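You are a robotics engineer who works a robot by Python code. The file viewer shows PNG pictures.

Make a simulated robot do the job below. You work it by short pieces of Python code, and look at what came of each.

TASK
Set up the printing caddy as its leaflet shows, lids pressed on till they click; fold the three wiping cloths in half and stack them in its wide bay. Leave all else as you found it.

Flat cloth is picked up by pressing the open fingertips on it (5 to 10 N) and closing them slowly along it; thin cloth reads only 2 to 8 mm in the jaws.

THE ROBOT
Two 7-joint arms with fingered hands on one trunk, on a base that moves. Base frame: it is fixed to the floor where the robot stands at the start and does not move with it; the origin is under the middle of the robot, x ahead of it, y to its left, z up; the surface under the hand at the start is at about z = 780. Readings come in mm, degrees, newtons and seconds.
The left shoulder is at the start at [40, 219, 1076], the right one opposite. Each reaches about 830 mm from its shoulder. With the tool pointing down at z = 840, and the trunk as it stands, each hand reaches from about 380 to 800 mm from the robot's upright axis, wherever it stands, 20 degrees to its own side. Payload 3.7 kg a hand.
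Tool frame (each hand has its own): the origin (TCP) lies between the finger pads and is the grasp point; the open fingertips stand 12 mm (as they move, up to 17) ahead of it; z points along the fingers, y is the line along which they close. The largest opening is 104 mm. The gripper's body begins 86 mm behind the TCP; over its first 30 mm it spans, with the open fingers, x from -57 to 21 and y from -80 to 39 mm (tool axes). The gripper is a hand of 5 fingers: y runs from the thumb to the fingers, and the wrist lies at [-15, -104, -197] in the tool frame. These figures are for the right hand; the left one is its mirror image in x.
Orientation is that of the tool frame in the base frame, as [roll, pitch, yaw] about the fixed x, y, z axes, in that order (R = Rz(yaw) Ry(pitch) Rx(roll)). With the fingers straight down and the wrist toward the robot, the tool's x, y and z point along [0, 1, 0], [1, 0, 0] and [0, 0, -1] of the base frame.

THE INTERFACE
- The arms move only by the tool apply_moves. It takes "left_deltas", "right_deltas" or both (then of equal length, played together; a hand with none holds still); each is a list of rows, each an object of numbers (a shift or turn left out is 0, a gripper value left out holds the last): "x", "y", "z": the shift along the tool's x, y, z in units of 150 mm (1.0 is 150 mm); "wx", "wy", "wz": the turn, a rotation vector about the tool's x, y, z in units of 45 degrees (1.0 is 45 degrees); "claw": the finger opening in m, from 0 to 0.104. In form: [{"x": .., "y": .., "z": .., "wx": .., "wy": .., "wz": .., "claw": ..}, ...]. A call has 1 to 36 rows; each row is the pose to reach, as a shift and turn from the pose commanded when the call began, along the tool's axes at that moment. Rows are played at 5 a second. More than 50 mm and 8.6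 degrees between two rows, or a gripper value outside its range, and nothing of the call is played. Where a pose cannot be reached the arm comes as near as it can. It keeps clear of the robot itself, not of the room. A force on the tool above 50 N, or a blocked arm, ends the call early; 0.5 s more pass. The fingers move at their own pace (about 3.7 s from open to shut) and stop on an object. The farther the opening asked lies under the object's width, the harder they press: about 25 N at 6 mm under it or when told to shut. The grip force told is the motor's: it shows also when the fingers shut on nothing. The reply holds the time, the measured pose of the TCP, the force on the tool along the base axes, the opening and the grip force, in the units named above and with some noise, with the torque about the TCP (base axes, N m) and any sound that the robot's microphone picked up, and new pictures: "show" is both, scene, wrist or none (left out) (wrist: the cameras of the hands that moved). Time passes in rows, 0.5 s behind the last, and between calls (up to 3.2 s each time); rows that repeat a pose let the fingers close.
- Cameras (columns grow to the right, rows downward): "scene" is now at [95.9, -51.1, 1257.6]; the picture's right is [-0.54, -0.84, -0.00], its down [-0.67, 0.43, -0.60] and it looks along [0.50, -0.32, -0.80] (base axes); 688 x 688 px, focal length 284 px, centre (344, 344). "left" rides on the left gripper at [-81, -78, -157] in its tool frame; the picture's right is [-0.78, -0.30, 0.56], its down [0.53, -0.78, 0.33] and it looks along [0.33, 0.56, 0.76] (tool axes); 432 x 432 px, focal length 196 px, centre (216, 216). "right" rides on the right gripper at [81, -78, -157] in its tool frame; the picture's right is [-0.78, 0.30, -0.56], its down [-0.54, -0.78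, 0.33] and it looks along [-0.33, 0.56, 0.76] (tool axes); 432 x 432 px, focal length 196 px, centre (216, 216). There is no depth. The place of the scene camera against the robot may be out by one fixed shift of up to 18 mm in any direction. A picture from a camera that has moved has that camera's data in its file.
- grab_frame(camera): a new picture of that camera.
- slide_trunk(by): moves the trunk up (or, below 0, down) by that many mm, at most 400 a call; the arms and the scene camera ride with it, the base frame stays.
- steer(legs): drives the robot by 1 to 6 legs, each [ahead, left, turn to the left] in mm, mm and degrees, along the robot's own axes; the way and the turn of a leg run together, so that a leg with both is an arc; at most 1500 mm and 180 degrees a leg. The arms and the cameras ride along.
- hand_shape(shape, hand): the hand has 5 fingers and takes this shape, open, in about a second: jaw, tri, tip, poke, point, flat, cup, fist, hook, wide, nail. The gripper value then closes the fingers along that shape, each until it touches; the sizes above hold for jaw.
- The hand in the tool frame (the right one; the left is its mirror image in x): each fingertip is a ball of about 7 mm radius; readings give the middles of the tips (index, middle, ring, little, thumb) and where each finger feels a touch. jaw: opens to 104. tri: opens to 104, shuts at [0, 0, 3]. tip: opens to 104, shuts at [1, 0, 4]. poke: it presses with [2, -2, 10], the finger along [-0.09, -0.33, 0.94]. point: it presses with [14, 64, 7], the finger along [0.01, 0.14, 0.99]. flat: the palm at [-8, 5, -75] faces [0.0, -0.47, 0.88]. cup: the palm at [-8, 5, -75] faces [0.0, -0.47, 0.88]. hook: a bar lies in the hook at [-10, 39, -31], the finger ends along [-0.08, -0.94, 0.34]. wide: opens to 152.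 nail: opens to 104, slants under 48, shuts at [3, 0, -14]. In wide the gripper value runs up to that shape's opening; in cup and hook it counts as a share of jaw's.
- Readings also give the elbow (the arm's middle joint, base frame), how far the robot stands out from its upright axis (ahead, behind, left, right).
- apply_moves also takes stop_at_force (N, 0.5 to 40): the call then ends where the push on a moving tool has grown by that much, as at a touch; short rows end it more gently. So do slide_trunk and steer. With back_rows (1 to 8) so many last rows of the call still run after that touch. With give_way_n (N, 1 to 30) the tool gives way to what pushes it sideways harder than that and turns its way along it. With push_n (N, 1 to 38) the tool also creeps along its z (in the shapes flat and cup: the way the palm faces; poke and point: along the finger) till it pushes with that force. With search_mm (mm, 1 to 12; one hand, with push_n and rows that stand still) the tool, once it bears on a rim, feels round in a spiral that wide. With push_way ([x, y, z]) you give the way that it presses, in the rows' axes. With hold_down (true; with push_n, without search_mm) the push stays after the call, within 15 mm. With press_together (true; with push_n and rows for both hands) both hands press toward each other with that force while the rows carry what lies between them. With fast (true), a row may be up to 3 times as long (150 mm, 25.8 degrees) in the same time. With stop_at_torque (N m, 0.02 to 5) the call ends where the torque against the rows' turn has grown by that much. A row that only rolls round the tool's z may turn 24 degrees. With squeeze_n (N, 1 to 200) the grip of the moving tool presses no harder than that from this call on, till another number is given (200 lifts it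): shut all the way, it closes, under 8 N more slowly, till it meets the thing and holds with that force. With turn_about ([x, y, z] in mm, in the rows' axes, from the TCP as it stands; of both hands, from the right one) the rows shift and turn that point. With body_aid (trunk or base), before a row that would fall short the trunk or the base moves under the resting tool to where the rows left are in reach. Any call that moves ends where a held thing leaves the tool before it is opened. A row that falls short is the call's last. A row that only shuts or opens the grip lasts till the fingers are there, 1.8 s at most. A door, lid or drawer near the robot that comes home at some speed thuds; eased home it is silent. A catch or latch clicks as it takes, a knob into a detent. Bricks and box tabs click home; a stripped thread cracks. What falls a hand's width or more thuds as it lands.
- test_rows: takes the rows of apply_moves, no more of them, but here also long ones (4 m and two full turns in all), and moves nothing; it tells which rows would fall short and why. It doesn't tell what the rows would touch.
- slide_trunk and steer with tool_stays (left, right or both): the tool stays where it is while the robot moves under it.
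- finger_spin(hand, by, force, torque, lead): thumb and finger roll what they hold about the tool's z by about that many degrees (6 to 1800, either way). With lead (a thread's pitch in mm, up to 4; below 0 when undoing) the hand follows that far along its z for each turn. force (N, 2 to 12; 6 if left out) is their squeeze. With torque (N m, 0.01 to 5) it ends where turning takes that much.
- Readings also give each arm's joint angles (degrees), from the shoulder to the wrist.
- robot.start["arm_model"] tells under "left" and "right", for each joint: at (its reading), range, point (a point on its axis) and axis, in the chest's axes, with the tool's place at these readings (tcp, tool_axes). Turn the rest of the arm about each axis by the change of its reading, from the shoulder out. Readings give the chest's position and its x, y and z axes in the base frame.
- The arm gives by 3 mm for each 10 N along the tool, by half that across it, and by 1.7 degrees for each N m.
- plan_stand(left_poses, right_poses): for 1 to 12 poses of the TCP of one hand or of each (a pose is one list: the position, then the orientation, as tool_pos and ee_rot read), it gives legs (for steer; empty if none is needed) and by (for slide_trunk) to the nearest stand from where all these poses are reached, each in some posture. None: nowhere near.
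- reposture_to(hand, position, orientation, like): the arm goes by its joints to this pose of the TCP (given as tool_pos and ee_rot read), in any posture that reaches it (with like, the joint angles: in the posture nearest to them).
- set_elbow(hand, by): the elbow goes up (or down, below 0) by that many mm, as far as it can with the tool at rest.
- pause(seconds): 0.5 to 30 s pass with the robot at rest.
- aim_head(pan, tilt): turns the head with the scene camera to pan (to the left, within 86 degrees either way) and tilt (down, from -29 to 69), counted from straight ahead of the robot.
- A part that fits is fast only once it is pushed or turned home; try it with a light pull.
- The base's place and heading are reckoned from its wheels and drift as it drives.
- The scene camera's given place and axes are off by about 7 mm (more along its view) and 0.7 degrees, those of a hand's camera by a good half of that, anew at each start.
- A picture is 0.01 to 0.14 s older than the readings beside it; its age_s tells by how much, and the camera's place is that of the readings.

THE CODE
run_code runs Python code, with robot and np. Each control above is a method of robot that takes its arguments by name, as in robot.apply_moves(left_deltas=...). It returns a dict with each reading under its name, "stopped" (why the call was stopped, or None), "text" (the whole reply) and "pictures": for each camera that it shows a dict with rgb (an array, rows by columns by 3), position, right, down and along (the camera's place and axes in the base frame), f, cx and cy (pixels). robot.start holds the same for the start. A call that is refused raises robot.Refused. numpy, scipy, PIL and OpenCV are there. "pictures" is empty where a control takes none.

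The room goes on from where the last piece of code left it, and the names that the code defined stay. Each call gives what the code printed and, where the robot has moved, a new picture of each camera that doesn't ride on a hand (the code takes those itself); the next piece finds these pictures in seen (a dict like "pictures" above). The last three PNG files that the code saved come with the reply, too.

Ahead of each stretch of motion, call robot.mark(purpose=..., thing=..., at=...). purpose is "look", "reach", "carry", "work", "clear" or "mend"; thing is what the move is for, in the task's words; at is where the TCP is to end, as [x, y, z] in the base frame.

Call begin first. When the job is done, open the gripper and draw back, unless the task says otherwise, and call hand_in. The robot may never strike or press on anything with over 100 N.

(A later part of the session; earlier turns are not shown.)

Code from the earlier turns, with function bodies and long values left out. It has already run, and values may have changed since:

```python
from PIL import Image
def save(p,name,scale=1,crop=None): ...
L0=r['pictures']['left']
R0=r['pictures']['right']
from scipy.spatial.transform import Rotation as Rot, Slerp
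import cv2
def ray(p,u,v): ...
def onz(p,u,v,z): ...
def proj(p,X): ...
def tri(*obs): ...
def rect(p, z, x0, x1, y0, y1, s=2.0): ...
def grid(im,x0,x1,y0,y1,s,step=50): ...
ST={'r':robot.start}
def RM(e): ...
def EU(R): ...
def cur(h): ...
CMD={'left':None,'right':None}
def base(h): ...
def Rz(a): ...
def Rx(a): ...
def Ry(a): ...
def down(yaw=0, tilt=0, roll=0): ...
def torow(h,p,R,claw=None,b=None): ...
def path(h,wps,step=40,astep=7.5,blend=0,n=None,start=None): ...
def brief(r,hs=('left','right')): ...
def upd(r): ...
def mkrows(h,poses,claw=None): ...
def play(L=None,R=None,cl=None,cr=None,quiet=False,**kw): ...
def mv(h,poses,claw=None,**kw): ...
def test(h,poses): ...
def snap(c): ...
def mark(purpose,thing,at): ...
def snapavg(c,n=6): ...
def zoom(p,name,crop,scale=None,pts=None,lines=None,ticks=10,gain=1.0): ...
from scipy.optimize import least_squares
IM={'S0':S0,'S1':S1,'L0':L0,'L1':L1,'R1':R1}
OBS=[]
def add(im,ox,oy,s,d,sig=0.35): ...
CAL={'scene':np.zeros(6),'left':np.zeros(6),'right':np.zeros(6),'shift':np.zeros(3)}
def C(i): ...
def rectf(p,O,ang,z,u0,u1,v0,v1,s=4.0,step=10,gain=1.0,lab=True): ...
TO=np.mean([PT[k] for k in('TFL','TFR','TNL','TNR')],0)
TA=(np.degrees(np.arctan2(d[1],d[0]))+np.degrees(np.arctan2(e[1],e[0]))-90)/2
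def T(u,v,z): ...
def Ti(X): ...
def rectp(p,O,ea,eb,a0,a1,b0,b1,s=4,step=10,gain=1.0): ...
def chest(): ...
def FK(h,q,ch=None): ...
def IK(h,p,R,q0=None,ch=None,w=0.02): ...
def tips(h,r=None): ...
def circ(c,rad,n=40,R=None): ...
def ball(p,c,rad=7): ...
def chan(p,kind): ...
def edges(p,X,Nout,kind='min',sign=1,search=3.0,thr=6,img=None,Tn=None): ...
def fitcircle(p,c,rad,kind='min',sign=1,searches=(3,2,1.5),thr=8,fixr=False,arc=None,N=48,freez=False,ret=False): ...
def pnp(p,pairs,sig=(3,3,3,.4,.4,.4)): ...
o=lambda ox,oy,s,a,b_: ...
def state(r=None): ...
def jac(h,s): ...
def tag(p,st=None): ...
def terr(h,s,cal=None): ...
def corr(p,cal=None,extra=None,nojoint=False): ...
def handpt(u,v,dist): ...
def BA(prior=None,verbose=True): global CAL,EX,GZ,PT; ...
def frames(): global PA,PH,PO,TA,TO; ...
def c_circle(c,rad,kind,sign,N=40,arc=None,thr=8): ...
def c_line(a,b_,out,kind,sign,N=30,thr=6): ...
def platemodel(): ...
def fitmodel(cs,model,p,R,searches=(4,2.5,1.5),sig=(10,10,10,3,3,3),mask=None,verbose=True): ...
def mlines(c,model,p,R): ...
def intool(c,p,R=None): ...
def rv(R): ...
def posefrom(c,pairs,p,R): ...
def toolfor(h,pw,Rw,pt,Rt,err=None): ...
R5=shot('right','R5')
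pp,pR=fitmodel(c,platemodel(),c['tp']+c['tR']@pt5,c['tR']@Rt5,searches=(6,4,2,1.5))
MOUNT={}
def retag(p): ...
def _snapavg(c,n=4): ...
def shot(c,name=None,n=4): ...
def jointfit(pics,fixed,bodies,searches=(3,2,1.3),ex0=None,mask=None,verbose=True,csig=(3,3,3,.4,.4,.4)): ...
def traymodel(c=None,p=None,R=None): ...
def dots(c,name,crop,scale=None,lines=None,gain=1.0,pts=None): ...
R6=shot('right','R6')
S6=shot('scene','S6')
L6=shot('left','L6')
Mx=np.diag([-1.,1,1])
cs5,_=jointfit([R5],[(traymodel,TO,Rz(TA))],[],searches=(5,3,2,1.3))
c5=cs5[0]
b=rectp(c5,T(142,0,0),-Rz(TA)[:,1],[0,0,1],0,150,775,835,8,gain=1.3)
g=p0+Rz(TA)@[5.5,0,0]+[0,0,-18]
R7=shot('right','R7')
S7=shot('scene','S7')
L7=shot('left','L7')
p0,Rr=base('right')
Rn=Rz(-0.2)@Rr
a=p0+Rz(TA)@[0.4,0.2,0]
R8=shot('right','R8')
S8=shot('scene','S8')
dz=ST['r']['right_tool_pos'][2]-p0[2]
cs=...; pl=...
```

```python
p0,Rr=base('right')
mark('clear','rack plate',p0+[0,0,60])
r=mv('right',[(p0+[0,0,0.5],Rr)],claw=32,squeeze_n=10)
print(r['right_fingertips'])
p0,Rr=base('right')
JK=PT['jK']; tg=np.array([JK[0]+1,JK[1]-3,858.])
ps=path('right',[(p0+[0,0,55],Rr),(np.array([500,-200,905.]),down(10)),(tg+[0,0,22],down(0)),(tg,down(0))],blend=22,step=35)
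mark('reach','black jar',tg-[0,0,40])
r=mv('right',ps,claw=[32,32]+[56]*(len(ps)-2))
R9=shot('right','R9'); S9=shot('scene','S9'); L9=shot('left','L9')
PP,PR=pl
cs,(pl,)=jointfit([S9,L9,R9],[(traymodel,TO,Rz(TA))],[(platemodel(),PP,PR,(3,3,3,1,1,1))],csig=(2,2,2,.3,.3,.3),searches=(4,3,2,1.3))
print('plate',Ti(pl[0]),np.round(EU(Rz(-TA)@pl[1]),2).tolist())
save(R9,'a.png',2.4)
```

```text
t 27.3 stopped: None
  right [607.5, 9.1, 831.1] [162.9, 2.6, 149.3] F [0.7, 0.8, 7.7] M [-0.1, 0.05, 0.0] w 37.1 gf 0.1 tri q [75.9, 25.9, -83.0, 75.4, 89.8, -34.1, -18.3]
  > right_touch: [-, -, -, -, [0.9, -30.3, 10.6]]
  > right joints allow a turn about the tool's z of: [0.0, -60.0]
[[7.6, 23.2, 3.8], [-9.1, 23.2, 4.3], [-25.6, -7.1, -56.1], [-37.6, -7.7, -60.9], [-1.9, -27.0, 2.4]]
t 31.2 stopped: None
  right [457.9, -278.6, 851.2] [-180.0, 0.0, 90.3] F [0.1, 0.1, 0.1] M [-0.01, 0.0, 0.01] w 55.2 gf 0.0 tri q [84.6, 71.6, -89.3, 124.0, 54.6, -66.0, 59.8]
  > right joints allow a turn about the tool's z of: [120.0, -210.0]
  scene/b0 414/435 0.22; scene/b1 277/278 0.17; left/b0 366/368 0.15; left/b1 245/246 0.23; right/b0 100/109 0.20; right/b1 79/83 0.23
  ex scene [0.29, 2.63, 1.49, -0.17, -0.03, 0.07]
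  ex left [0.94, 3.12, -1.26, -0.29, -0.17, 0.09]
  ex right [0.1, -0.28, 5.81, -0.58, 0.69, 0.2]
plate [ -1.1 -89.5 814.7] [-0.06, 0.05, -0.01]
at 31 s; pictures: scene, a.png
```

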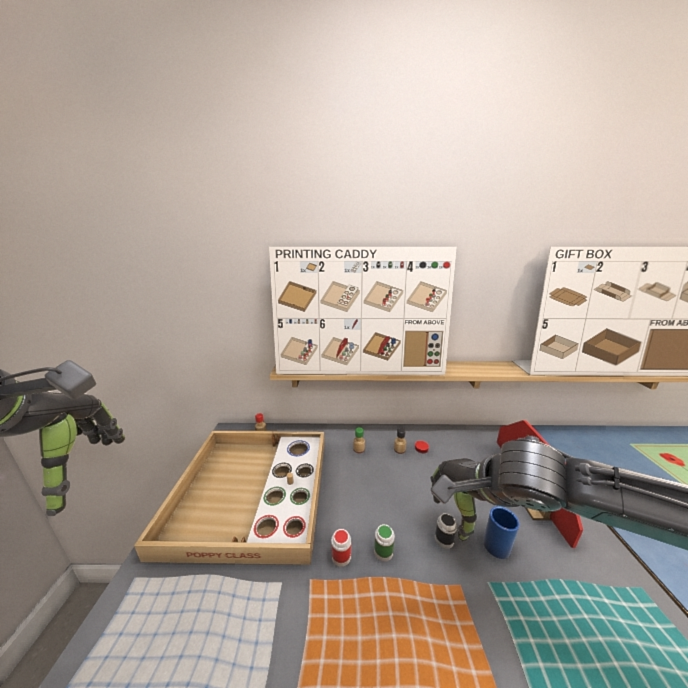

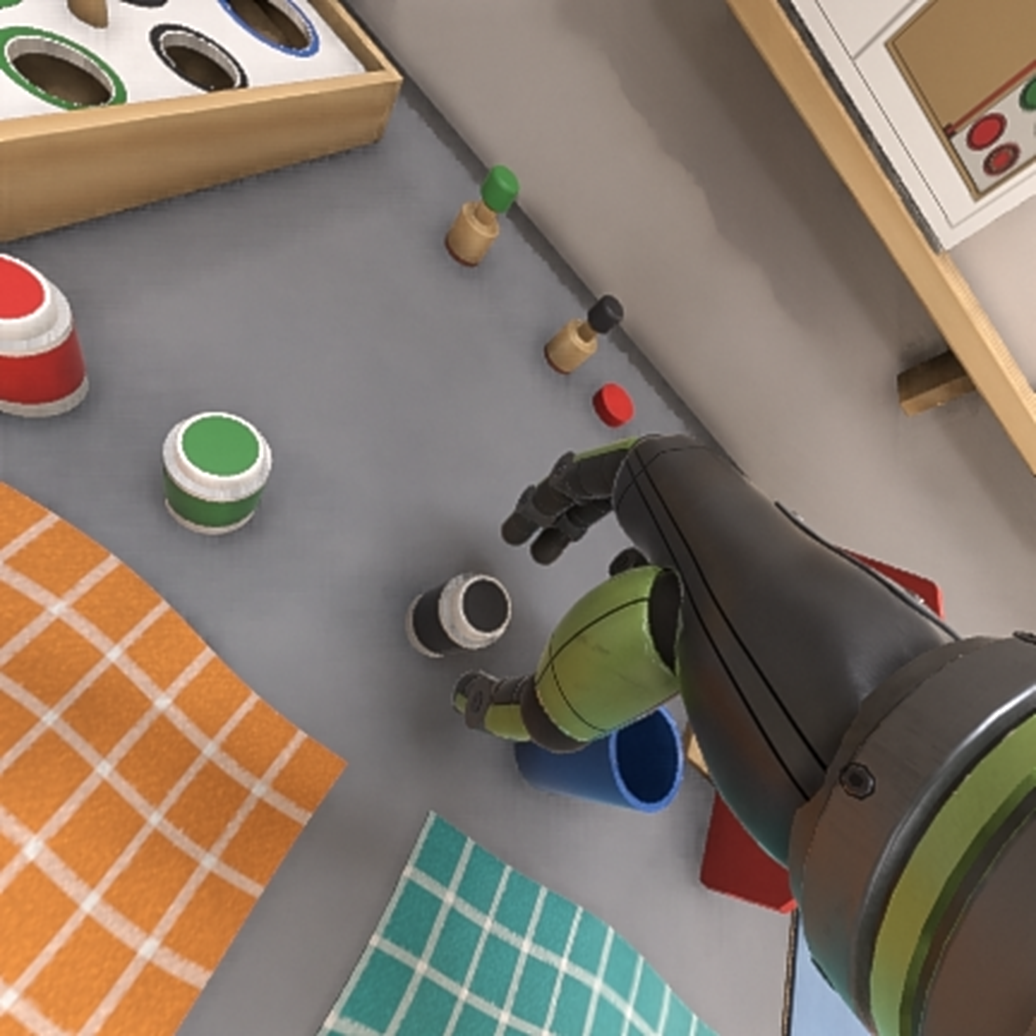

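```python
PP,PR=pl
def play(L=None,R=None,cl=None,cr=None,quiet=False,**kw):
    a={}
    if L is not None and R is not None:
        n=max(len(L),len(R))
        if isinstance(cl,list): cl=cl+[cl[-1]]*(n-len(L))
        if isinstance(cr,list): cr=cr+[cr[-1]]*(n-len(R))
        L=L+[L[-1]]*(n-len(L)); R=R+[R[-1]]*(n-len(R))
    if L is not None: a['left_deltas']=mkrows('left',L,cl)
    if R is not None: a['right_deltas']=mkrows('right',R,cr)
    r=upd(robot.apply_moves(**a,**kw))
    for h,ps in (('left',L),('right',R)):
        if ps is None: continue
        dev=np.linalg.norm(np.array(r[h+'_tool_pos'])-ps[-1][0]); F=np.linalg.norm(r[h+'_wrist_force'])
        da=np.linalg.norm(rv(RM(r[h+'_ee_rot'])@ps[-1][1].T))
        ok=r['stopped'] is None and not any(k in kw for k in('push_n','give_way_n','search_mm')) and ((dev<1.5 and da<0.8) or (F>2.5 and dev<15))
        CMD[h]=(np.array(ps[-1][0],float),ps[-1][1]) if ok else None
    if not quiet: brief(r,[h for h,ps in (('left',L),('right',R)) if ps is not None])
    return r
def brief(r,hs=('left','right')):
    print('t',r.get('t'),'stopped:',r.get('stopped'))
    for h in hs:
        print(' ',h,r[h+'_tool_pos'],r[h+'_ee_rot'],'F',r[h+'_wrist_force'],'M',r[h+'_moment'],'w',r[h+'_gripper_width'],'gf',r[h+'_grasp_force'],'q',[round(x) for x in r[h+'_joint angles']])
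    known=('t:','left_','right_','trunk travel','robot x','stands out','chest ','head pan','left joints allow','right joints allow','stopped in')
    for l in r['text'].split('\n'):
        if (not l.startswith(known)) or (('touch' in l or 'mean' in l) and l.startswith(tuple(hs))): print('  >',l)
c9=cs[2]
# add R9 to the calibration
add('R9',0,0,2.4,dict(TFR=(403,77),oFR=(346,764),tFL=(431,811),lR=(617,403),sG=(503,177)),0.5)
c=corr(R9,CAL,pnp(R9,[(PT[o_[1]],o_[2:4]) for o_ in OBS if o_[0]=='R9'])[0])
for k,kind,uv in(('jG','green',(220,445)),('jK','lum',(485,604))):
    f=fitcircle(c,onz(c,uv[0]/2.4,uv[1]/2.4,832.6),11.7,kind,1 if kind=='lum' else -1); print(k,f[0]-PT[k],round(f[1],2),f[2]); OBS.append(('R9',k,*proj(c,f[0]),0.3))
f=fitcircle(c,onz(c,648/2.4,752/2.4,853),22,'lum',-1); print('cup',f)
f=fitcircle(c,onz(c,648/2.4,752/2.4,853),19,'lum',1); print('cup in',f); OBS.append(('R9','cup',*proj(c,f[0]),0.4))
for nm in('R5','R6','R8'):
    cc=jointfit([IM[nm]],[(traymodel,TO,Rz(TA))],[],verbose=False)[0][0]
    for k in {'R5':['TFR','TNR'],'R6':['TFR','TNR','TNL','TFL'],'R8':['TFR','TNR','TNL','TFL']}[nm]: OBS.append((nm,k,*proj(cc,PT[k]),0.5))
add('R5',0,0,2.4,dict(sG=(566,394),sK=(632,409)),0.8)
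add('R6',0,0,2.4,dict(wFL=(177,260)),0.6)
BA(); frames(); print(TO,TA)
c=C('R9'); print('jar in tool',intool(c,PT['jK']),PT['jK'])
J=lambda k,z:np.r_[PT[k][:2],z]
zt=PT['jG'][2]; z0=GZ['tab']
for nm,im,k,crop in(('a.png','R2','jG',(70,100,130,175)),('b.png','R9','jK',(160,225,225,285))):
    c=C(im); zoom(c,nm,crop,13,lines=[proj(c,circ(J(k,z),r_)) for z,r_ in((zt,14),(zt-8,17),(z0,17))],gain=1.2)
```

```text
jG [-1.4 -2.1  0.1] 11.54 1.0
jK [-1.3 -1.  -0. ] 11.49 1.0
cup (array([ 427.3, -363.3,  853. ]), np.float64(22.58064637602507), np.float64(0.4166666666666667))
cup in (array([ 427.4, -363.1,  853. ]), np.float64(19.25230514391478), np.float64(0.75))
{'scene': array([ 0.42, -2.98, -3.29,  0.31, -0.41, -0.1 ]), 'left': array([ 1.2 , -1.3 ,  4.87, -0.1 ,  0.  ,  0.04]), 'right': array([-0.34, -1.21, -1.7 , -0.23,  0.01, -0.72]), 'shift': array([-3.91, -7.76,  4.04]), 'qleft': array([-0.16,  0.04, -0.19, -0.09, -0.04, -0.  ,  0.02]), 'qright': array([ 0.19,  0.14,  0.24,  0.47,  0.49, -0.07, -0.34])}
{'plate': 783.4, 'rim': 824.1, 'tab': 779.5, 'jar': 832.4, 'lid': 788.1, 'st': 842.0}
L0 rms 0.18 ex [ 0.01  0.08 -0.61  0.01 -0.01  0.05] terr [ 0.94  1.04 -2.63  0.15  0.14  0.24] []
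L1 rms 0.21 ex [ 0.32  0.14  0.08 -0.02 -0.01 -0.04] terr [ 0.4   1.03 -2.25  0.04  0.3   0.12] []
R1 rms 0.21 ex [-0.2   0.2   0.26 -0.01  0.17 -0.03] terr [-1.21  4.1   1.14  0.11  0.16  0.52] []
R2 rms 0.23 ex [ 1.09  0.2   0.27  0.05 -0.11  0.04] terr [ 1.56  1.67  5.41  0.49 -0.83  0.62] []
R5 rms 0.3 ex [-0.22  0.12 -0.36  0.03  0.01 -0.03] terr [-0.69  2.01  1.38  0.52  0.36  0.38] []
R6 rms 0.08 ex [ 0.21 -0.13  0.52 -0.02 -0.05  0.02] terr [-1.73  1.72  4.74  0.33 -0.2   0.51] []
R8 rms 0.12 ex [ 0.   -0.22  0.64 -0.04 -0.01 -0.03] terr [-1.51  1.73  5.05  0.35 -0.17  0.42] []
R9 rms 0.44 ex [-0.6  -0.29 -0.45  0.04  0.02  0.01] terr [-2.56  1.96  1.9   0.18  0.02  0.53] [('sG', array([1.06, 0.84]))]
S0 rms 0.21 ex [-0.01 -0.18  0.09 -0.02 -0.01  0.02] terr [-0.01 -0.18  0.09 -0.02 -0.01  0.02] []
S1 rms 0.19 ex [ 0.06  0.09 -0.08  0.01  0.01 -0.01] terr [ 0.06  0.09 -0.08  0.01  0.01 -0.01] []
S2 rms 0.05 ex [-0.07  0.06  0.    0.    0.01  0.  ] terr [-0.07  0.06  0.    0.    0.01  0.  ] []
[[-0.36 -0.85 -0.16  0.26 -0.23  0.   -0.39  0.15  0.09 -0.22  0.41  0.39  0.02  0.02 -0.34 -0.33]
 [-0.28 -0.44  0.53 -0.02 -0.37 -0.48 -0.65  0.5  -0.58 -0.39 -0.14  0.16  0.84 -0.75 -0.69  0.68]]
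[630.9  98.8 824.1] -10.295060620019662
jar in tool [ 1.9  2.6 21. ] [ 456.9 -275.   832.4]
a.png origin 70 100 scale 13
b.png origin 160 225 scale 13
at 31 s; pictures: a.png, b.png
```

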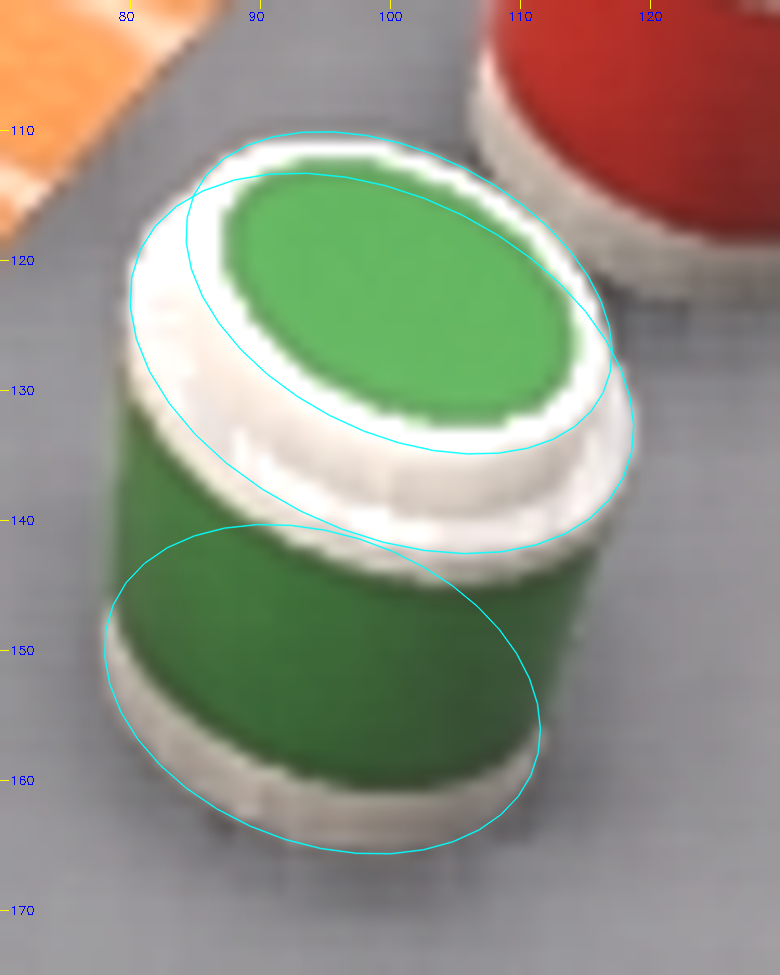

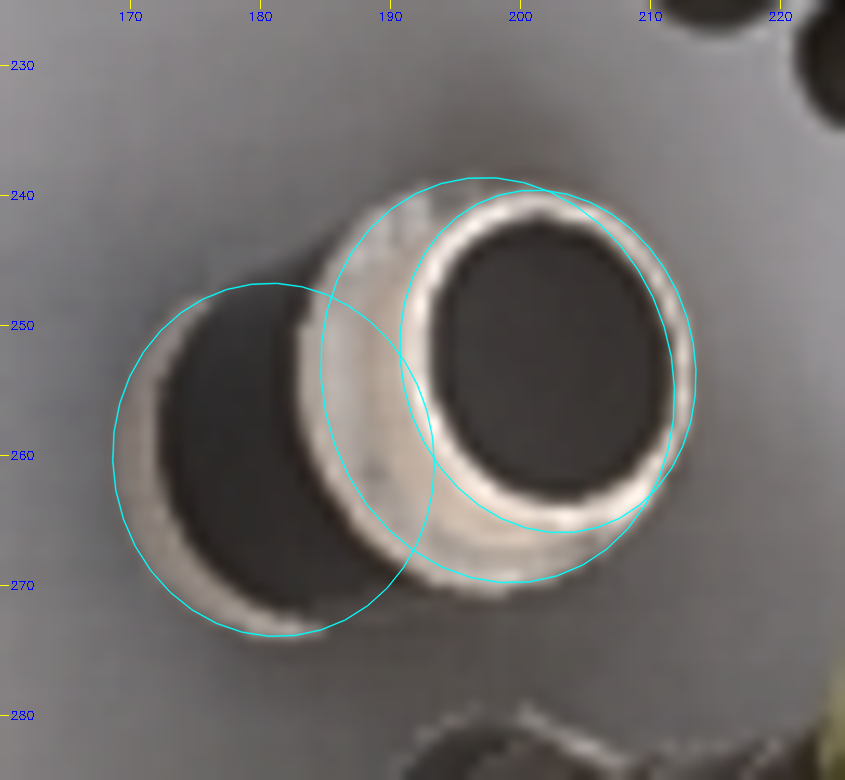

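```python
def camdir(c,p,R):
    d=R.T@(c['position']-p); return np.degrees(np.arctan2(d[1],d[0])),d
def c_sil(c,p,R,rad,z0,z1,kind,sign,N=10,thr=5):
    a,d=camdir(c,p,R); ph=np.degrees(np.arccos(min(0.99,rad/np.hypot(d[0],d[1])))); out=[]
    for s in(1,-1):
        u=Rz(a+s*ph)[:,0]; out.append(c_line(u*rad+[0,0,z0],u*rad+[0,0,z1],u,kind,sign,N,thr))
    return out
def c_front(c,p,R,rad,z,kind,sign,N=20,thr=5,span=None):
    """front arc of a ring on a cylinder's side; sign=+1: channel rises downward"""
    a,d=camdir(c,p,R); ph=np.degrees(np.arccos(min(0.99,rad/np.hypot(d[0],d[1]))))-12 if span is None else span
    m=c_circle([0,0,z],rad,kind,sign,N,(a-ph,a+ph),thr); m['N']=np.tile([0,0,-1.],(N,1)); return m
# label heights
for im,k in(('R2','jG'),('R2','jR'),('R9','jK'),('R9','jG')):
    c=C(im); p=np.r_[PT[k][:2],GZ['tab']]; out=[]
    for z,sg_ in((41.5,-1),(9,1)):
        m=c_front(c,p,np.eye(3),17,z,'min',sg_); e,n,ok,_=edges(c,p+m['X'],m['N'],'min',sg_,3,5,None,m['T'])
        s=least_squares(lambda x:((proj(c,p+m['X']+[0,0,x[0]])-e)*n).sum(1)[ok],[0.],loss='cauchy',f_scale=.3); out.append(round(z+s.x[0],1))
    print(im,k,out)
p0,Rr=base('right')
g=p0+Rr@np.array([1.4,1.8,31.0])
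mark('reach','black jar',g)
r=mv('right',path('right',[(g,Rr)],step=16),claw=[52,48],quiet=True)
r=mv('right',[(g,Rr)],claw=0,squeeze_n=10)
print(r['right_fingertips'])
R10=shot('right','R10'); zoom(R10,'a.png',(140,190,270,320),7,gain=1.3);
```

```text
R2 jG [np.float64(40.8), np.float64(10.4)]
R2 jR [np.float64(41.0), np.float64(10.7)]
R9 jK [np.float64(40.7), np.float64(10.9)]
R9 jG [np.float64(40.7), np.float64(10.2)]
t 32.9 stopped: None
  right [461.0, -277.2, 820.7] [-179.9, 0.1, 90.4] F [0.0, -0.3, -0.2] M [0.03, 0.0, 0.03] w 33.9 gf 0.1 q [81, 70, -91, 122, 50, -63, 62]
[[8.5, 23.6, 4.5], [-8.3, 21.7, 3.7], [-24.9, -7.5, -56.0], [-36.7, -7.8, -61.9], [1.1, -24.5, 2.8]]
a.png origin 140 190 scale 7
at 33 s; pictures: scene, a.png
```

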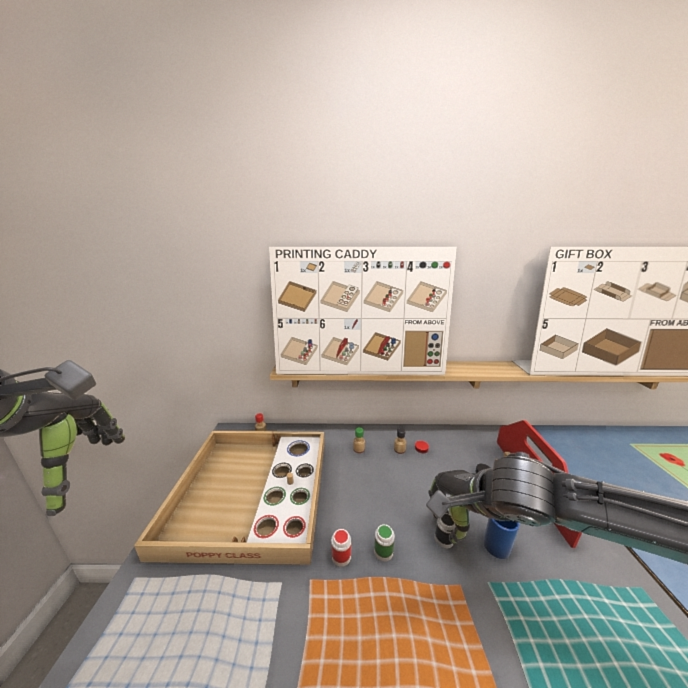

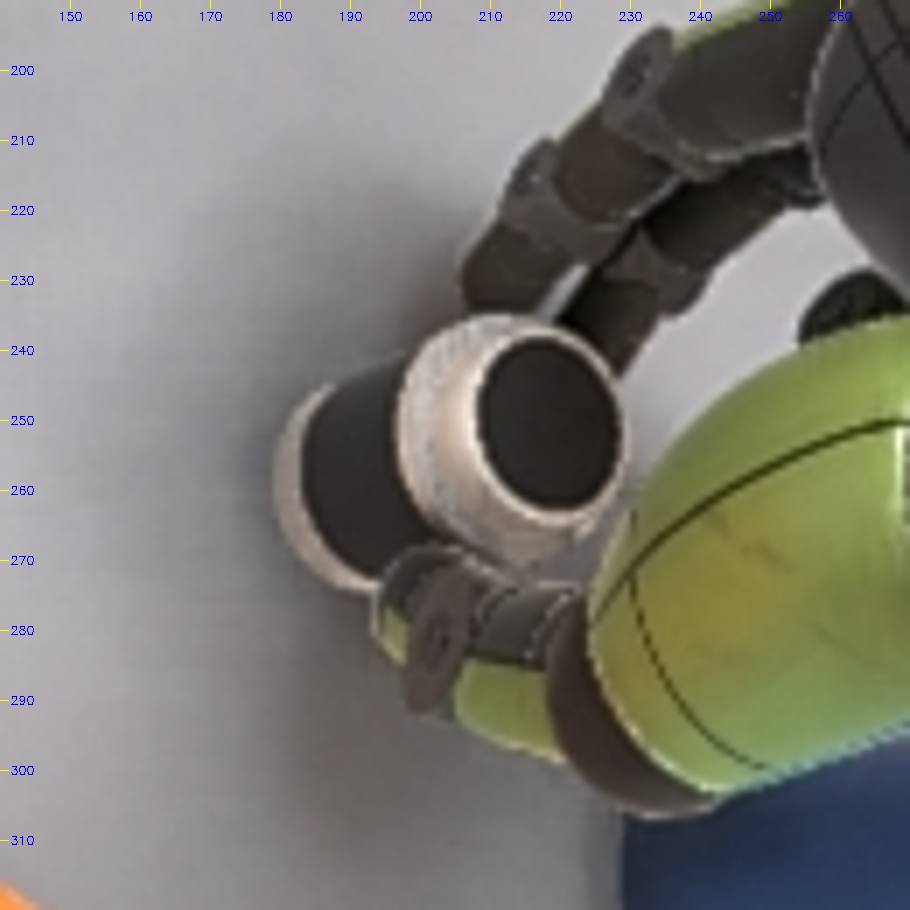

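```python
def grip(h,w,n=1,quiet=False,**kw):
    a={hh+'_deltas':[{'claw':w/1000}]*n for hh in(['left','right'] if h=='both' else [h])}
    r=upd(robot.apply_moves(**a,**kw))
    if not quiet: brief(r,['left','right'] if h=='both' else [h])
    return r
def jarmodel(c,p,R):
    return [c_circle([0,0,53],11.5,'min',1,36),c_front(c,p,R,17,40.8,'min',-1),c_front(c,p,R,17,10.5,'min',1),c_front(c,p,R,17,0,'lum',0,thr=4)]+c_sil(c,p,R,17,12,40,'min',1)
def errat(h,p,R,q0=None):
    q,e=IK(h,p,R,q0); return terr(h,dict(q=q,ch=chest())),q,e
def told(h,pw,Rw,pt,Rt,q0=None,ex=None):
    p,R=toolfor(h,pw,Rw,pt,Rt); e,q,ik=errat(h,p,R,q0)
    if ik>1: print('IK residual',ik)
    return toolfor(h,pw,Rw,pt,Rt,e+(0 if ex is None else ex))
cs,(pl,)=jointfit([S9,L9],[(traymodel,TO,Rz(TA))],[(platemodel(),PP,PR,(3,3,3,1,1,1))],csig=(2,2,2,.3,.3,.3),verbose=False); PP,PR=pl; print(Ti(PP))
HOLE=lambda k,z=None:np.r_[(PP+PR@[PH[k][0],PH[k][1],0])[:2],PP[2] if z is None else z]
r=grip('right',0,squeeze_n=10)
print(r['right_fingertips'])
if r['right_grasp_force']>4:
    p0,Rr=base('right')
    pt=np.array([0.5,0.5,43.0]); Rt=down(0).T
    pg,Rg=told('right',HOLE('hK',PP[2]+9),np.eye(3),pt,Rt,[70,10,-70,70,20,-80,60]); print(pg,EU(Rg))
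    ps=path('right',[(np.r_[p0[:2],p0[2]+45],Rr),(np.r_[p0[:2]+[25,30],895],Rr),(np.r_[pg[:2],895],Rg),(pg,Rg)],blend=16,step=35)
    mark('carry','black jar',pg-[0,0,34])
    r=mv('right',ps)
    R11=shot('right','R11'); S11=shot('scene','S11'); L11=shot('left','L11')
    c=corr(R11)
    cs,(jp,)=jointfit([R11],[(traymodel,TO,Rz(TA)),(platemodel(),PP,PR)],[(jarmodel,c['tp']+c['tR']@pt,c['tR']@Rt,(5,5,3,3,3,.1))],searches=(4,3,2,1.3))
    print('jar-hole',jp[0]-HOLE('hK'),rv(jp[1]),'in tool',intool(cs[0],jp[0]))
    dots(cs[0],'a.png',(100,170,290,340),lines=mlines(cs[0],jarmodel(cs[0],*jp),*jp),gain=1.1)
```

```text
[ -0.8 -89.6 813.9]
t 33.7 stopped: None
  right [460.8, -277.0, 820.5] [-179.9, 0.1, 90.5] F [-0.2, -0.2, 0.7] M [0.01, -0.05, 0.01] w 26.6 gf 10.2 q [80, 70, -91, 122, 50, -63, 62]
  > right_mean force: [-0.1, -0.04, 0.22]
  > right_touch: [[7.2, 16.2, 3.9], [-5.7, 16.0, 3.6], -, -, [-0.7, -15.2, 2.3]]
[[7.8, 21.1, 3.5], [-8.5, 19.4, 4.7], [-25.5, -8.4, -57.6], [-36.3, -8.1, -64.9], [0.8, -22.3, 3.3]]
[648.1  29.  862.3] [180.    0.4  89.4]
t 36.8 stopped: None
  right [648.9, 30.2, 863.7] [-179.8, 0.2, 89.5] F [0.0, -0.2, -0.2] M [0.02, -0.01, 0.01] w 27.4 gf 10.4 q [88, 2, -88, 57, 56, -70, 61]
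  > right_touch: [[7.2, 16.1, 3.8], [-6.3, 14.9, 4.0], -, -, [-0.6, -17.5, 2.8]]
  right/b0 162/173 0.14; right/b1 187/193 0.17; right/b2 94/105 0.19
  ex right [2.89, 2.37, -0.66, 0.03, 0.36, 0.1]
jar-hole [-0.2  4.7  9.4] [0.5 0.9 0.1] in tool [ 1.4 -0.9 42.5]
a.png origin 100 170 scale 5.88
at 37 s; pictures: scene, a.png
```

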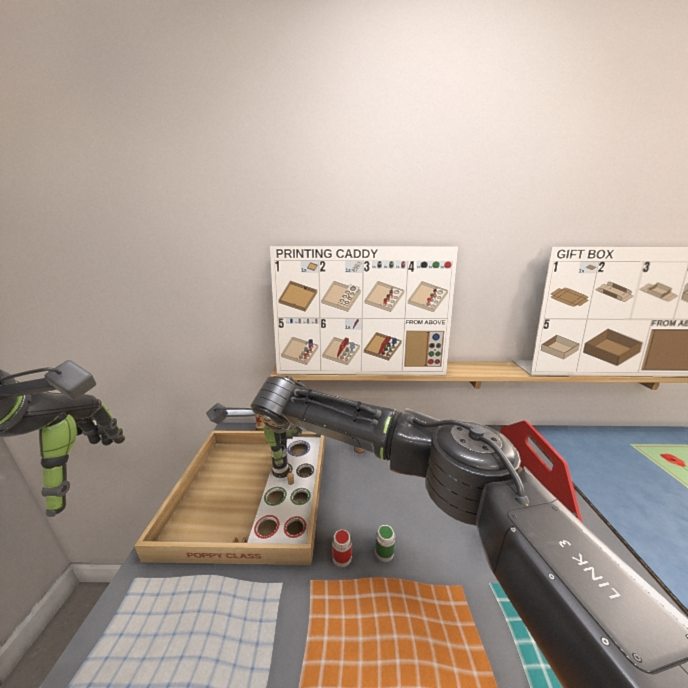

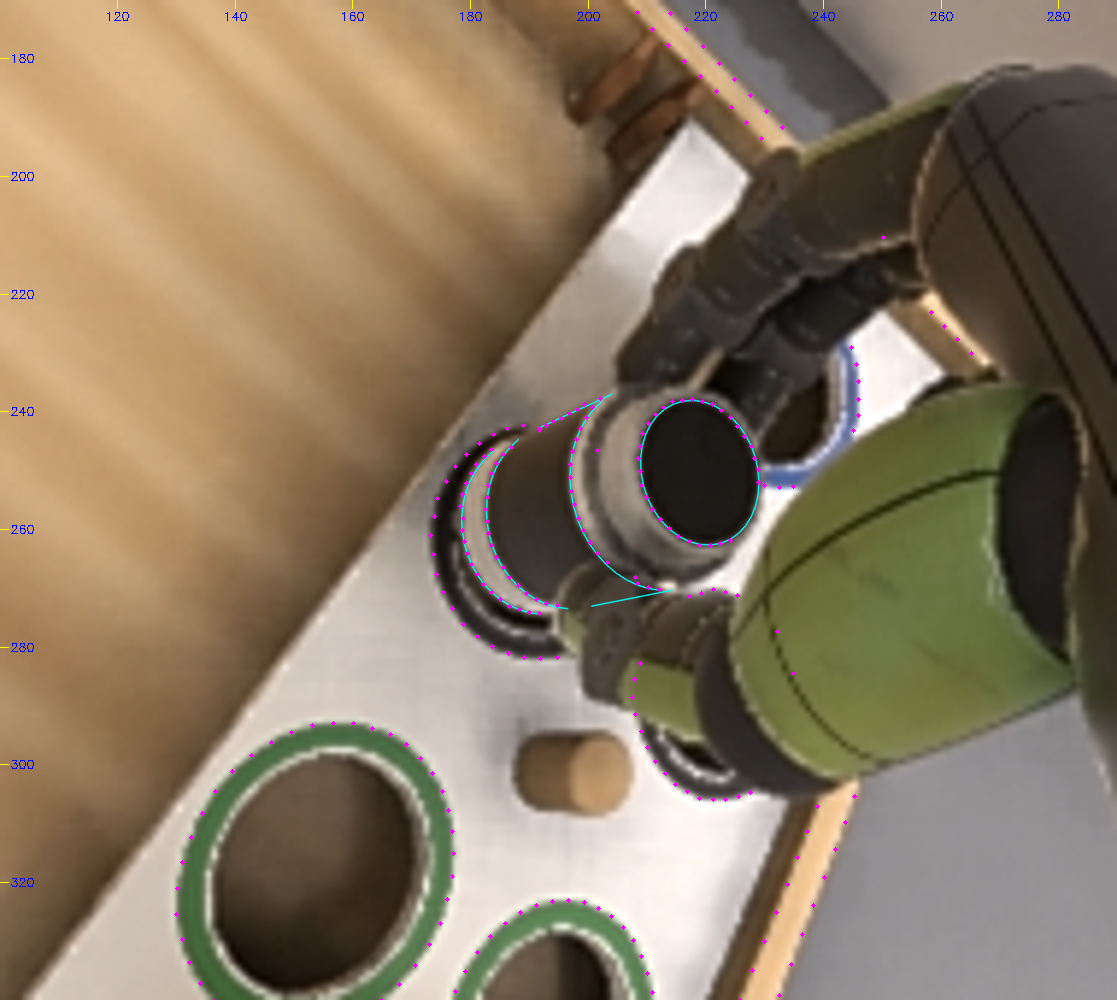

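```python
FIX=lambda:[(traymodel,TO,Rz(TA)),(platemodel(),PP,PR)]
cs,(jp2,)=jointfit([R11,S11,L11],FIX(),[(jarmodel,jp[0],jp[1],(5,5,3,3,3,.1))],searches=(3,2,1.3),ex0=[cs[0]['ex'],np.zeros(6),np.zeros(6)])
print('jar-hole',jp2[0]-HOLE('hK'),rv(jp2[1]))
d=(jp[0]+jp2[0])/2-HOLE('hK')
if np.linalg.norm(jp[0]-jp2[0])<1.5:
    p0,Rr=base('right'); a=p0-np.r_[d[:2],0]
    r=mv('right',[(a-[0,0,z],Rr) for z in(2,6,10,14,20,26,31,34,37)],stop_at_force=3)
    print('sank',p0[2]-r['right_tool_pos'][2],'expected',d[2]+25)
```

```text
right/b0 162/173 0.14; right/b1 187/193 0.18; right/b2 92/105 0.21; scene/b0 382/411 0.21; scene/b1 262/266 0.17; scene/b2 81/97 0.24; left/b0 319/332 0.16; left/b1 193/201 0.21; left/b2 85/94 0.19
  ex right [2.83, 2.34, -0.7, 0.03, 0.33, 0.11]
  ex scene [1.87, 2.08, 0.73, -0.07, 0.03, 0.06]
  ex left [1.87, 3.51, -2.25, -0.33, -0.06, 0.06]
jar-hole [-0.1  4.1  8.5] [0.3 1.1 0.1]
t 39.3 stopped: stopped in row 9 (right hand): the force on the tool changed by as much as was asked; the commanded pose now lies on the row's line, as far along as the tool got
  right [649.2, 25.9, 830.7] [179.9, 0.4, 89.5] F [0.1, -0.1, 0.6] M [0.01, -0.04, 0.01] w 26.1 gf 10.0 q [85, 3, -91, 57, 54, -67, 63]
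  > right_touch: [[8.0, 15.9, 3.4], [-6.7, 14.8, 4.4], -, -, [-0.5, -17.1, 2.9]]
sank 33.0 expected 33.97303585015641
at 39 s; pictures: scene
```

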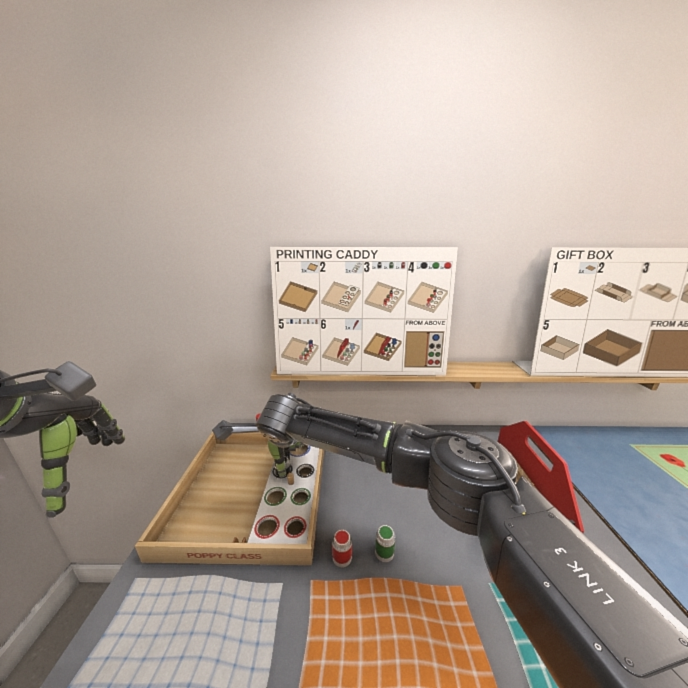

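```python
EXT=cs[0]['ex'].copy(); EXT[3:]*=1
def leave(h,thing,w,up=45):
    p0,Rr=base(h); mark('clear',thing,p0+[0,0,up]); r=grip(h,w,quiet=True); print('opened',r[h+'_gripper_width'],r[h+'_wrist_force']); return base(h)
def jar_approach(key,name,start_up,yaw=0):
    p0,Rr=base('right')
    pg,Rg=told('right',np.r_[PT[key][:2],GZ['tab']],np.eye(3),np.array([0.5,0,43+28.]),down(yaw).T,[84,60,-89,120,54,-66,60],EX['R9'])
    ps=path('right',[(np.r_[p0[:2],start_up],Rr),(np.r_[pg[:2],start_up],Rg),(pg,Rg)],blend=14,step=35)
    mark('reach',name,pg-[0,0,28])
    r=mv('right',ps,claw=[46]+[56]*(len(ps)-1))
    P=shot('right'); 
    cs,(jp,)=jointfit([P],[],[(jarmodel,np.r_[PT[key][:2],GZ['tab']],np.eye(3),(.3,.3,.3,.1,.1,.1))],searches=(5,3,2,1.3),ex0=[EX['R9']],csig=(4,4,1.5,.2,.2,.2))
    t=intool(cs[0],jp[0]); print('jar in tool',t)
    dots(cs[0],'a.png',(130,190,270,320),6,lines=mlines(cs[0],jarmodel(cs[0],*jp),*jp),gain=1.1)
    return t
leave('right','black jar',46)
t=jar_approach('jG','green jar',880)
```

```text
opened 45.9 [-0.1, 0.0, -0.2]
t 43.9 stopped: None
  right [457.9, -157.5, 847.8] [179.8, 0.0, 89.4] F [0.0, 0.2, -0.2] M [-0.03, -0.04, 0.0] w 54.6 gf 0.0 q [85, 50, -91, 126, 48, -80, 80]
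  right/b0 95/108 0.19
  ex right [-0.31, -0.31, -0.22, 0.11, 0.14, 0.0]
jar in tool [ 0.9  0.9 70.5]
a.png origin 130 190 scale 6
at 44 s; pictures: scene, a.png
```

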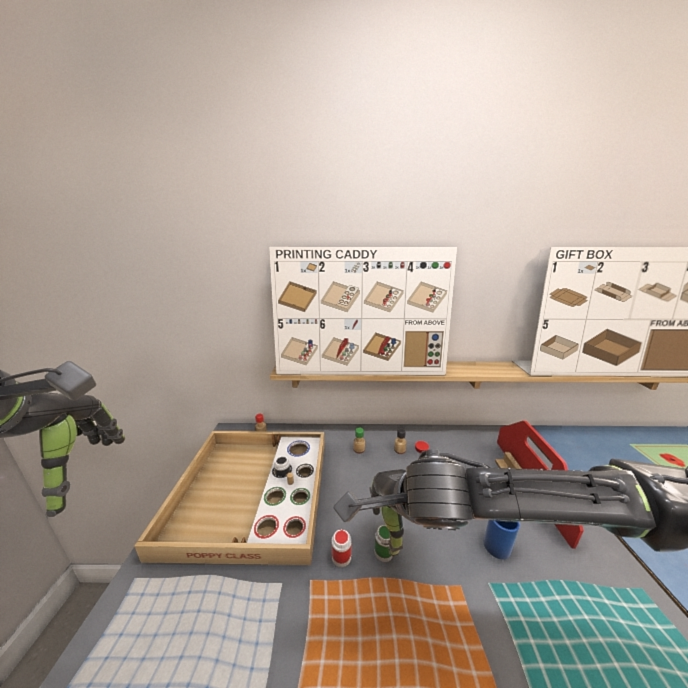

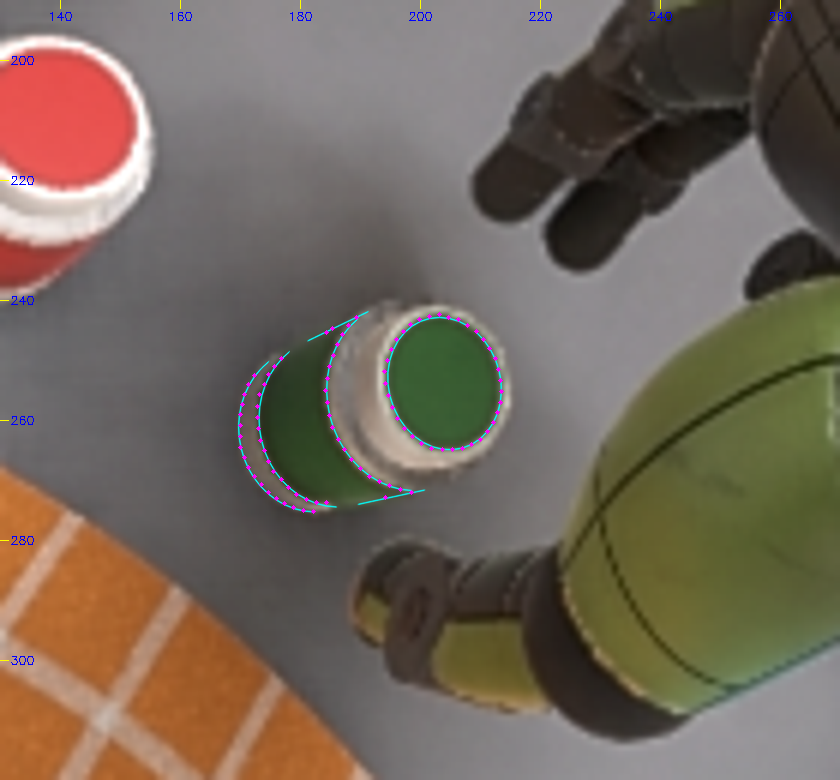

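```python
def jar_carry(t,hole,name,yaw=0):
    global JP,JC
    p0,Rr=base('right'); g=p0+Rr@(t-np.array([0.8,0,42.5]))
    mark('reach',name,g)
    mv('right',path('right',[(g,Rr)],step=15),claw=[50,44],quiet=True)
    r=grip('right',0,squeeze_n=10)
    if r['right_grasp_force']<4: r=grip('right',0,squeeze_n=10)
    assert r['right_grasp_force']>4 and r['right_gripper_width']>20
    p0,Rr=base('right'); pt=np.array([1.2,-0.7,42.5]); Rt=down(0).T
    pg,Rg=told('right',HOLE(hole,PP[2]+8),Rz(yaw),pt,Rt,[88,2,-88,57,56,-70,61],EXT*[.8,.8,.8,1,1,1])
    ps=path('right',[(np.r_[p0[:2],893],Rr),(np.r_[pg[:2],893],Rg),(pg,Rg)],blend=16,step=35)
    mark('carry',name,pg-[0,0,33])
    mv('right',ps)
    P=shot('right'); S=shot('scene'); L=shot('left'); c=corr(P,CAL,EXT)
    cs,(jp,)=jointfit([P],FIX(),[(jarmodel,c['tp']+c['tR']@pt,c['tR']@Rt,(5,5,3,3,3,.1))],searches=(4,3,2,1.3),ex0=[EXT])
    print('jar-hole',jp[0]-HOLE(hole),jp[1][:,2].round(3).tolist(),'in tool',intool(cs[0],jp[0]))
    dots(cs[0],'a.png',(100,170,290,340),5,lines=mlines(cs[0],jarmodel(cs[0],*jp),*jp),gain=1.1)
    cs,(jp2,)=jointfit([P,S,L],FIX(),[(jarmodel,jp[0],jp[1],(5,5,3,3,3,.1))],ex0=[cs[0]['ex'],np.zeros(6),np.zeros(6)],verbose=False)
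    print('jar-hole',jp2[0]-HOLE(hole))
    JC=cs; return (jp[0]+jp2[0])/2-HOLE(hole),np.linalg.norm(jp[0]-jp2[0])
def lower(h,d,depth=24.5,f=3):
    p0,Rr=base(h); a=p0-np.r_[d[:2],0]; z=d[2]
    r=mv(h,[(a-[0,0,s],Rr) for s in(z*0.3,z*0.7,z+1,z+5,z+11,z+17,z+depth-2,z+depth+1,z+depth+4)],stop_at_force=f)
    s=p0[2]-r[h+'_tool_pos'][2]; print('sank',round(s,1),'expected',round(z+depth,1)); return abs(s-z-depth)<3.5
d,dis=jar_carry(t,'hG','green jar',3)
if dis<1.8 and np.linalg.norm(d[:2])<6: ok=lower('right',d)
```

```text
t 46.3 stopped: None
  right [459.1, -157.3, 819.5] [179.8, 0.0, 89.5] F [0.0, -0.4, 0.5] M [0.04, -0.02, 0.02] w 25.1 gf 10.4 q [82, 50, -93, 124, 44, -78, 81]
  > right_mean force: [0.07, -0.32, 0.19]
  > right_touch: [[6.6, 15.6, 4.2], [-7.0, 14.5, 3.5], -, -, [0.5, -17.0, 2.9]]
t 48.9 stopped: None
  right [581.4, 40.0, 862.7] [179.4, 0.1, 92.4] F [0.0, -0.2, -0.3] M [0.01, 0.0, 0.03] w 25.1 gf 10.4 q [88, 9, -91, 80, 53, -76, 73]
  > right_touch: [[7.5, 15.6, 4.0], [-8.0, 14.8, 4.1], -, -, [0.2, -16.0, 2.9]]
  right/b0 237/271 0.18; right/b1 146/187 0.22; right/b2 86/106 0.19
  ex right [2.34, 1.92, -0.68, 0.04, 0.16, 0.07]
jar-hole [-1.1  0.4  9.9] [-0.005, 0.019, 1.0] in tool [ 1.1 -0.9 41. ]
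a.png origin 100 170 scale 5
jar-hole [-0.8  0.1  8.9]
t 51.4 stopped: stopped in row 9 (right hand): the force on the tool changed by as much as was asked; the commanded pose now lies on the row's line, as far along as the tool got
  right [582.4, 39.5, 829.6] [179.4, 0.1, 92.5] F [0.1, 0.0, 0.7] M [0.0, -0.01, 0.01] w 24.6 gf 10.2 q [85, 9, -92, 78, 49, -73, 74]
  > right_touch: [[7.2, 15.7, 3.8], [-7.0, 15.5, 3.4], -, -, [0.1, -16.4, 2.8]]
sank 33.0 expected 33.9
at 51 s; pictures: scene, a.png
```

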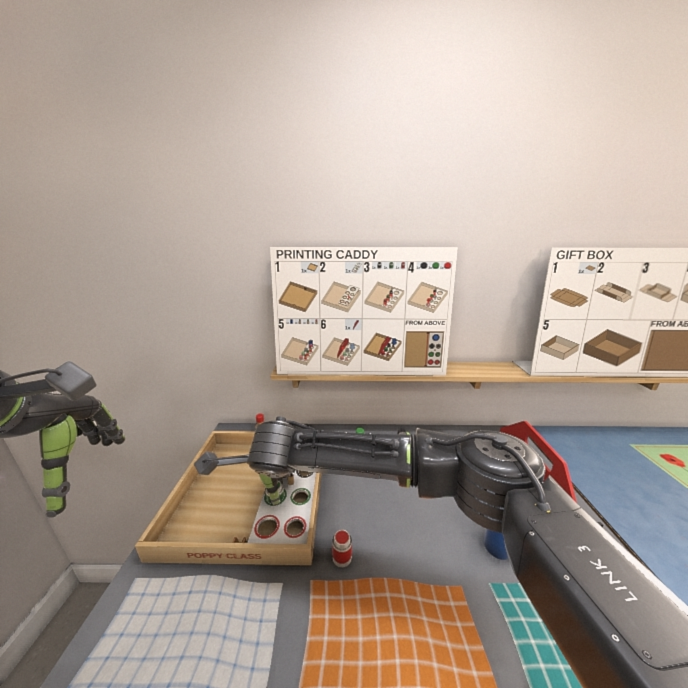

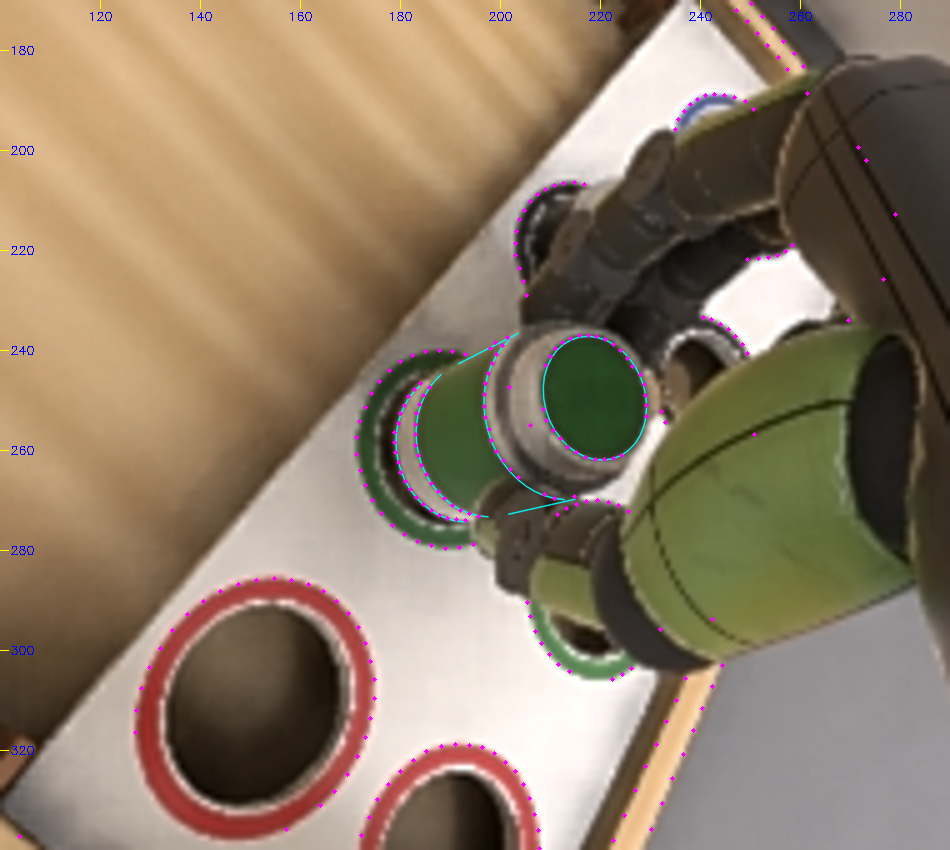

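```python
leave('right','green jar',44)
t=jar_approach('jR','red jar',880,yaw=10)
if np.linalg.norm(t-[0.5,0,71])<5:
    d,dis=jar_carry(t,'hR','red jar',15)
    if dis<1.8 and np.linalg.norm(d[:2])<6: ok=lower('right',d)
```

```text
opened 43.5 [-0.1, -0.1, 0.1]
t 54.8 stopped: None
  right [462.6, -79.3, 848.8] [179.9, -0.1, 99.0] F [-0.1, -0.3, 0.0] M [0.03, -0.02, 0.01] w 54.1 gf 0.1 q [86, 38, -91, 120, 49, -79, 78]
  right/b0 93/109 0.17
  ex right [0.11, -0.44, -0.15, 0.09, 0.2, 0.0]
jar in tool [ 0.4  1.1 71.8]
a.png origin 130 190 scale 6
t 57.2 stopped: None
  right [464.0, -79.6, 819.6] [179.9, 0.0, 99.0] F [0.3, -0.3, 0.3] M [0.02, -0.02, 0.02] w 26.4 gf 8.3 q [82, 38, -93, 119, 44, -77, 78]
  > right_mean force: [0.08, -0.13, 0.27]
  > right_touch: [[7.1, 14.8, 3.2], [-7.1, 15.2, 4.1], -, -, [-0.2, -17.4, 2.7]]
t 59.1 stopped: None
  right [517.8, 51.5, 862.7] [179.6, 0.5, 104.3] F [0.4, -0.1, -0.4] M [0.02, 0.04, 0.04] w 26.9 gf 10.0 q [88, 14, -91, 95, 53, -76, 72]
  > right_touch: [[7.0, 14.6, 3.6], [-7.7, 14.5, 4.4], -, -, [0.1, -17.1, 2.7]]
  right/b0 335/349 0.20; right/b1 65/114 0.30; right/b2 92/105 0.21
  ex right [2.36, 1.65, -0.66, 0.05, 0.19, 0.11]
jar-hole [-1.6 -1.2 10.7] [-0.015, 0.012, 1.0] in tool [ 1.3 -1.7 40.1]
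a.png origin 100 170 scale 5
jar-hole [-1.  -1.5  9. ]
at 59 s; pictures: scene, a.png
```

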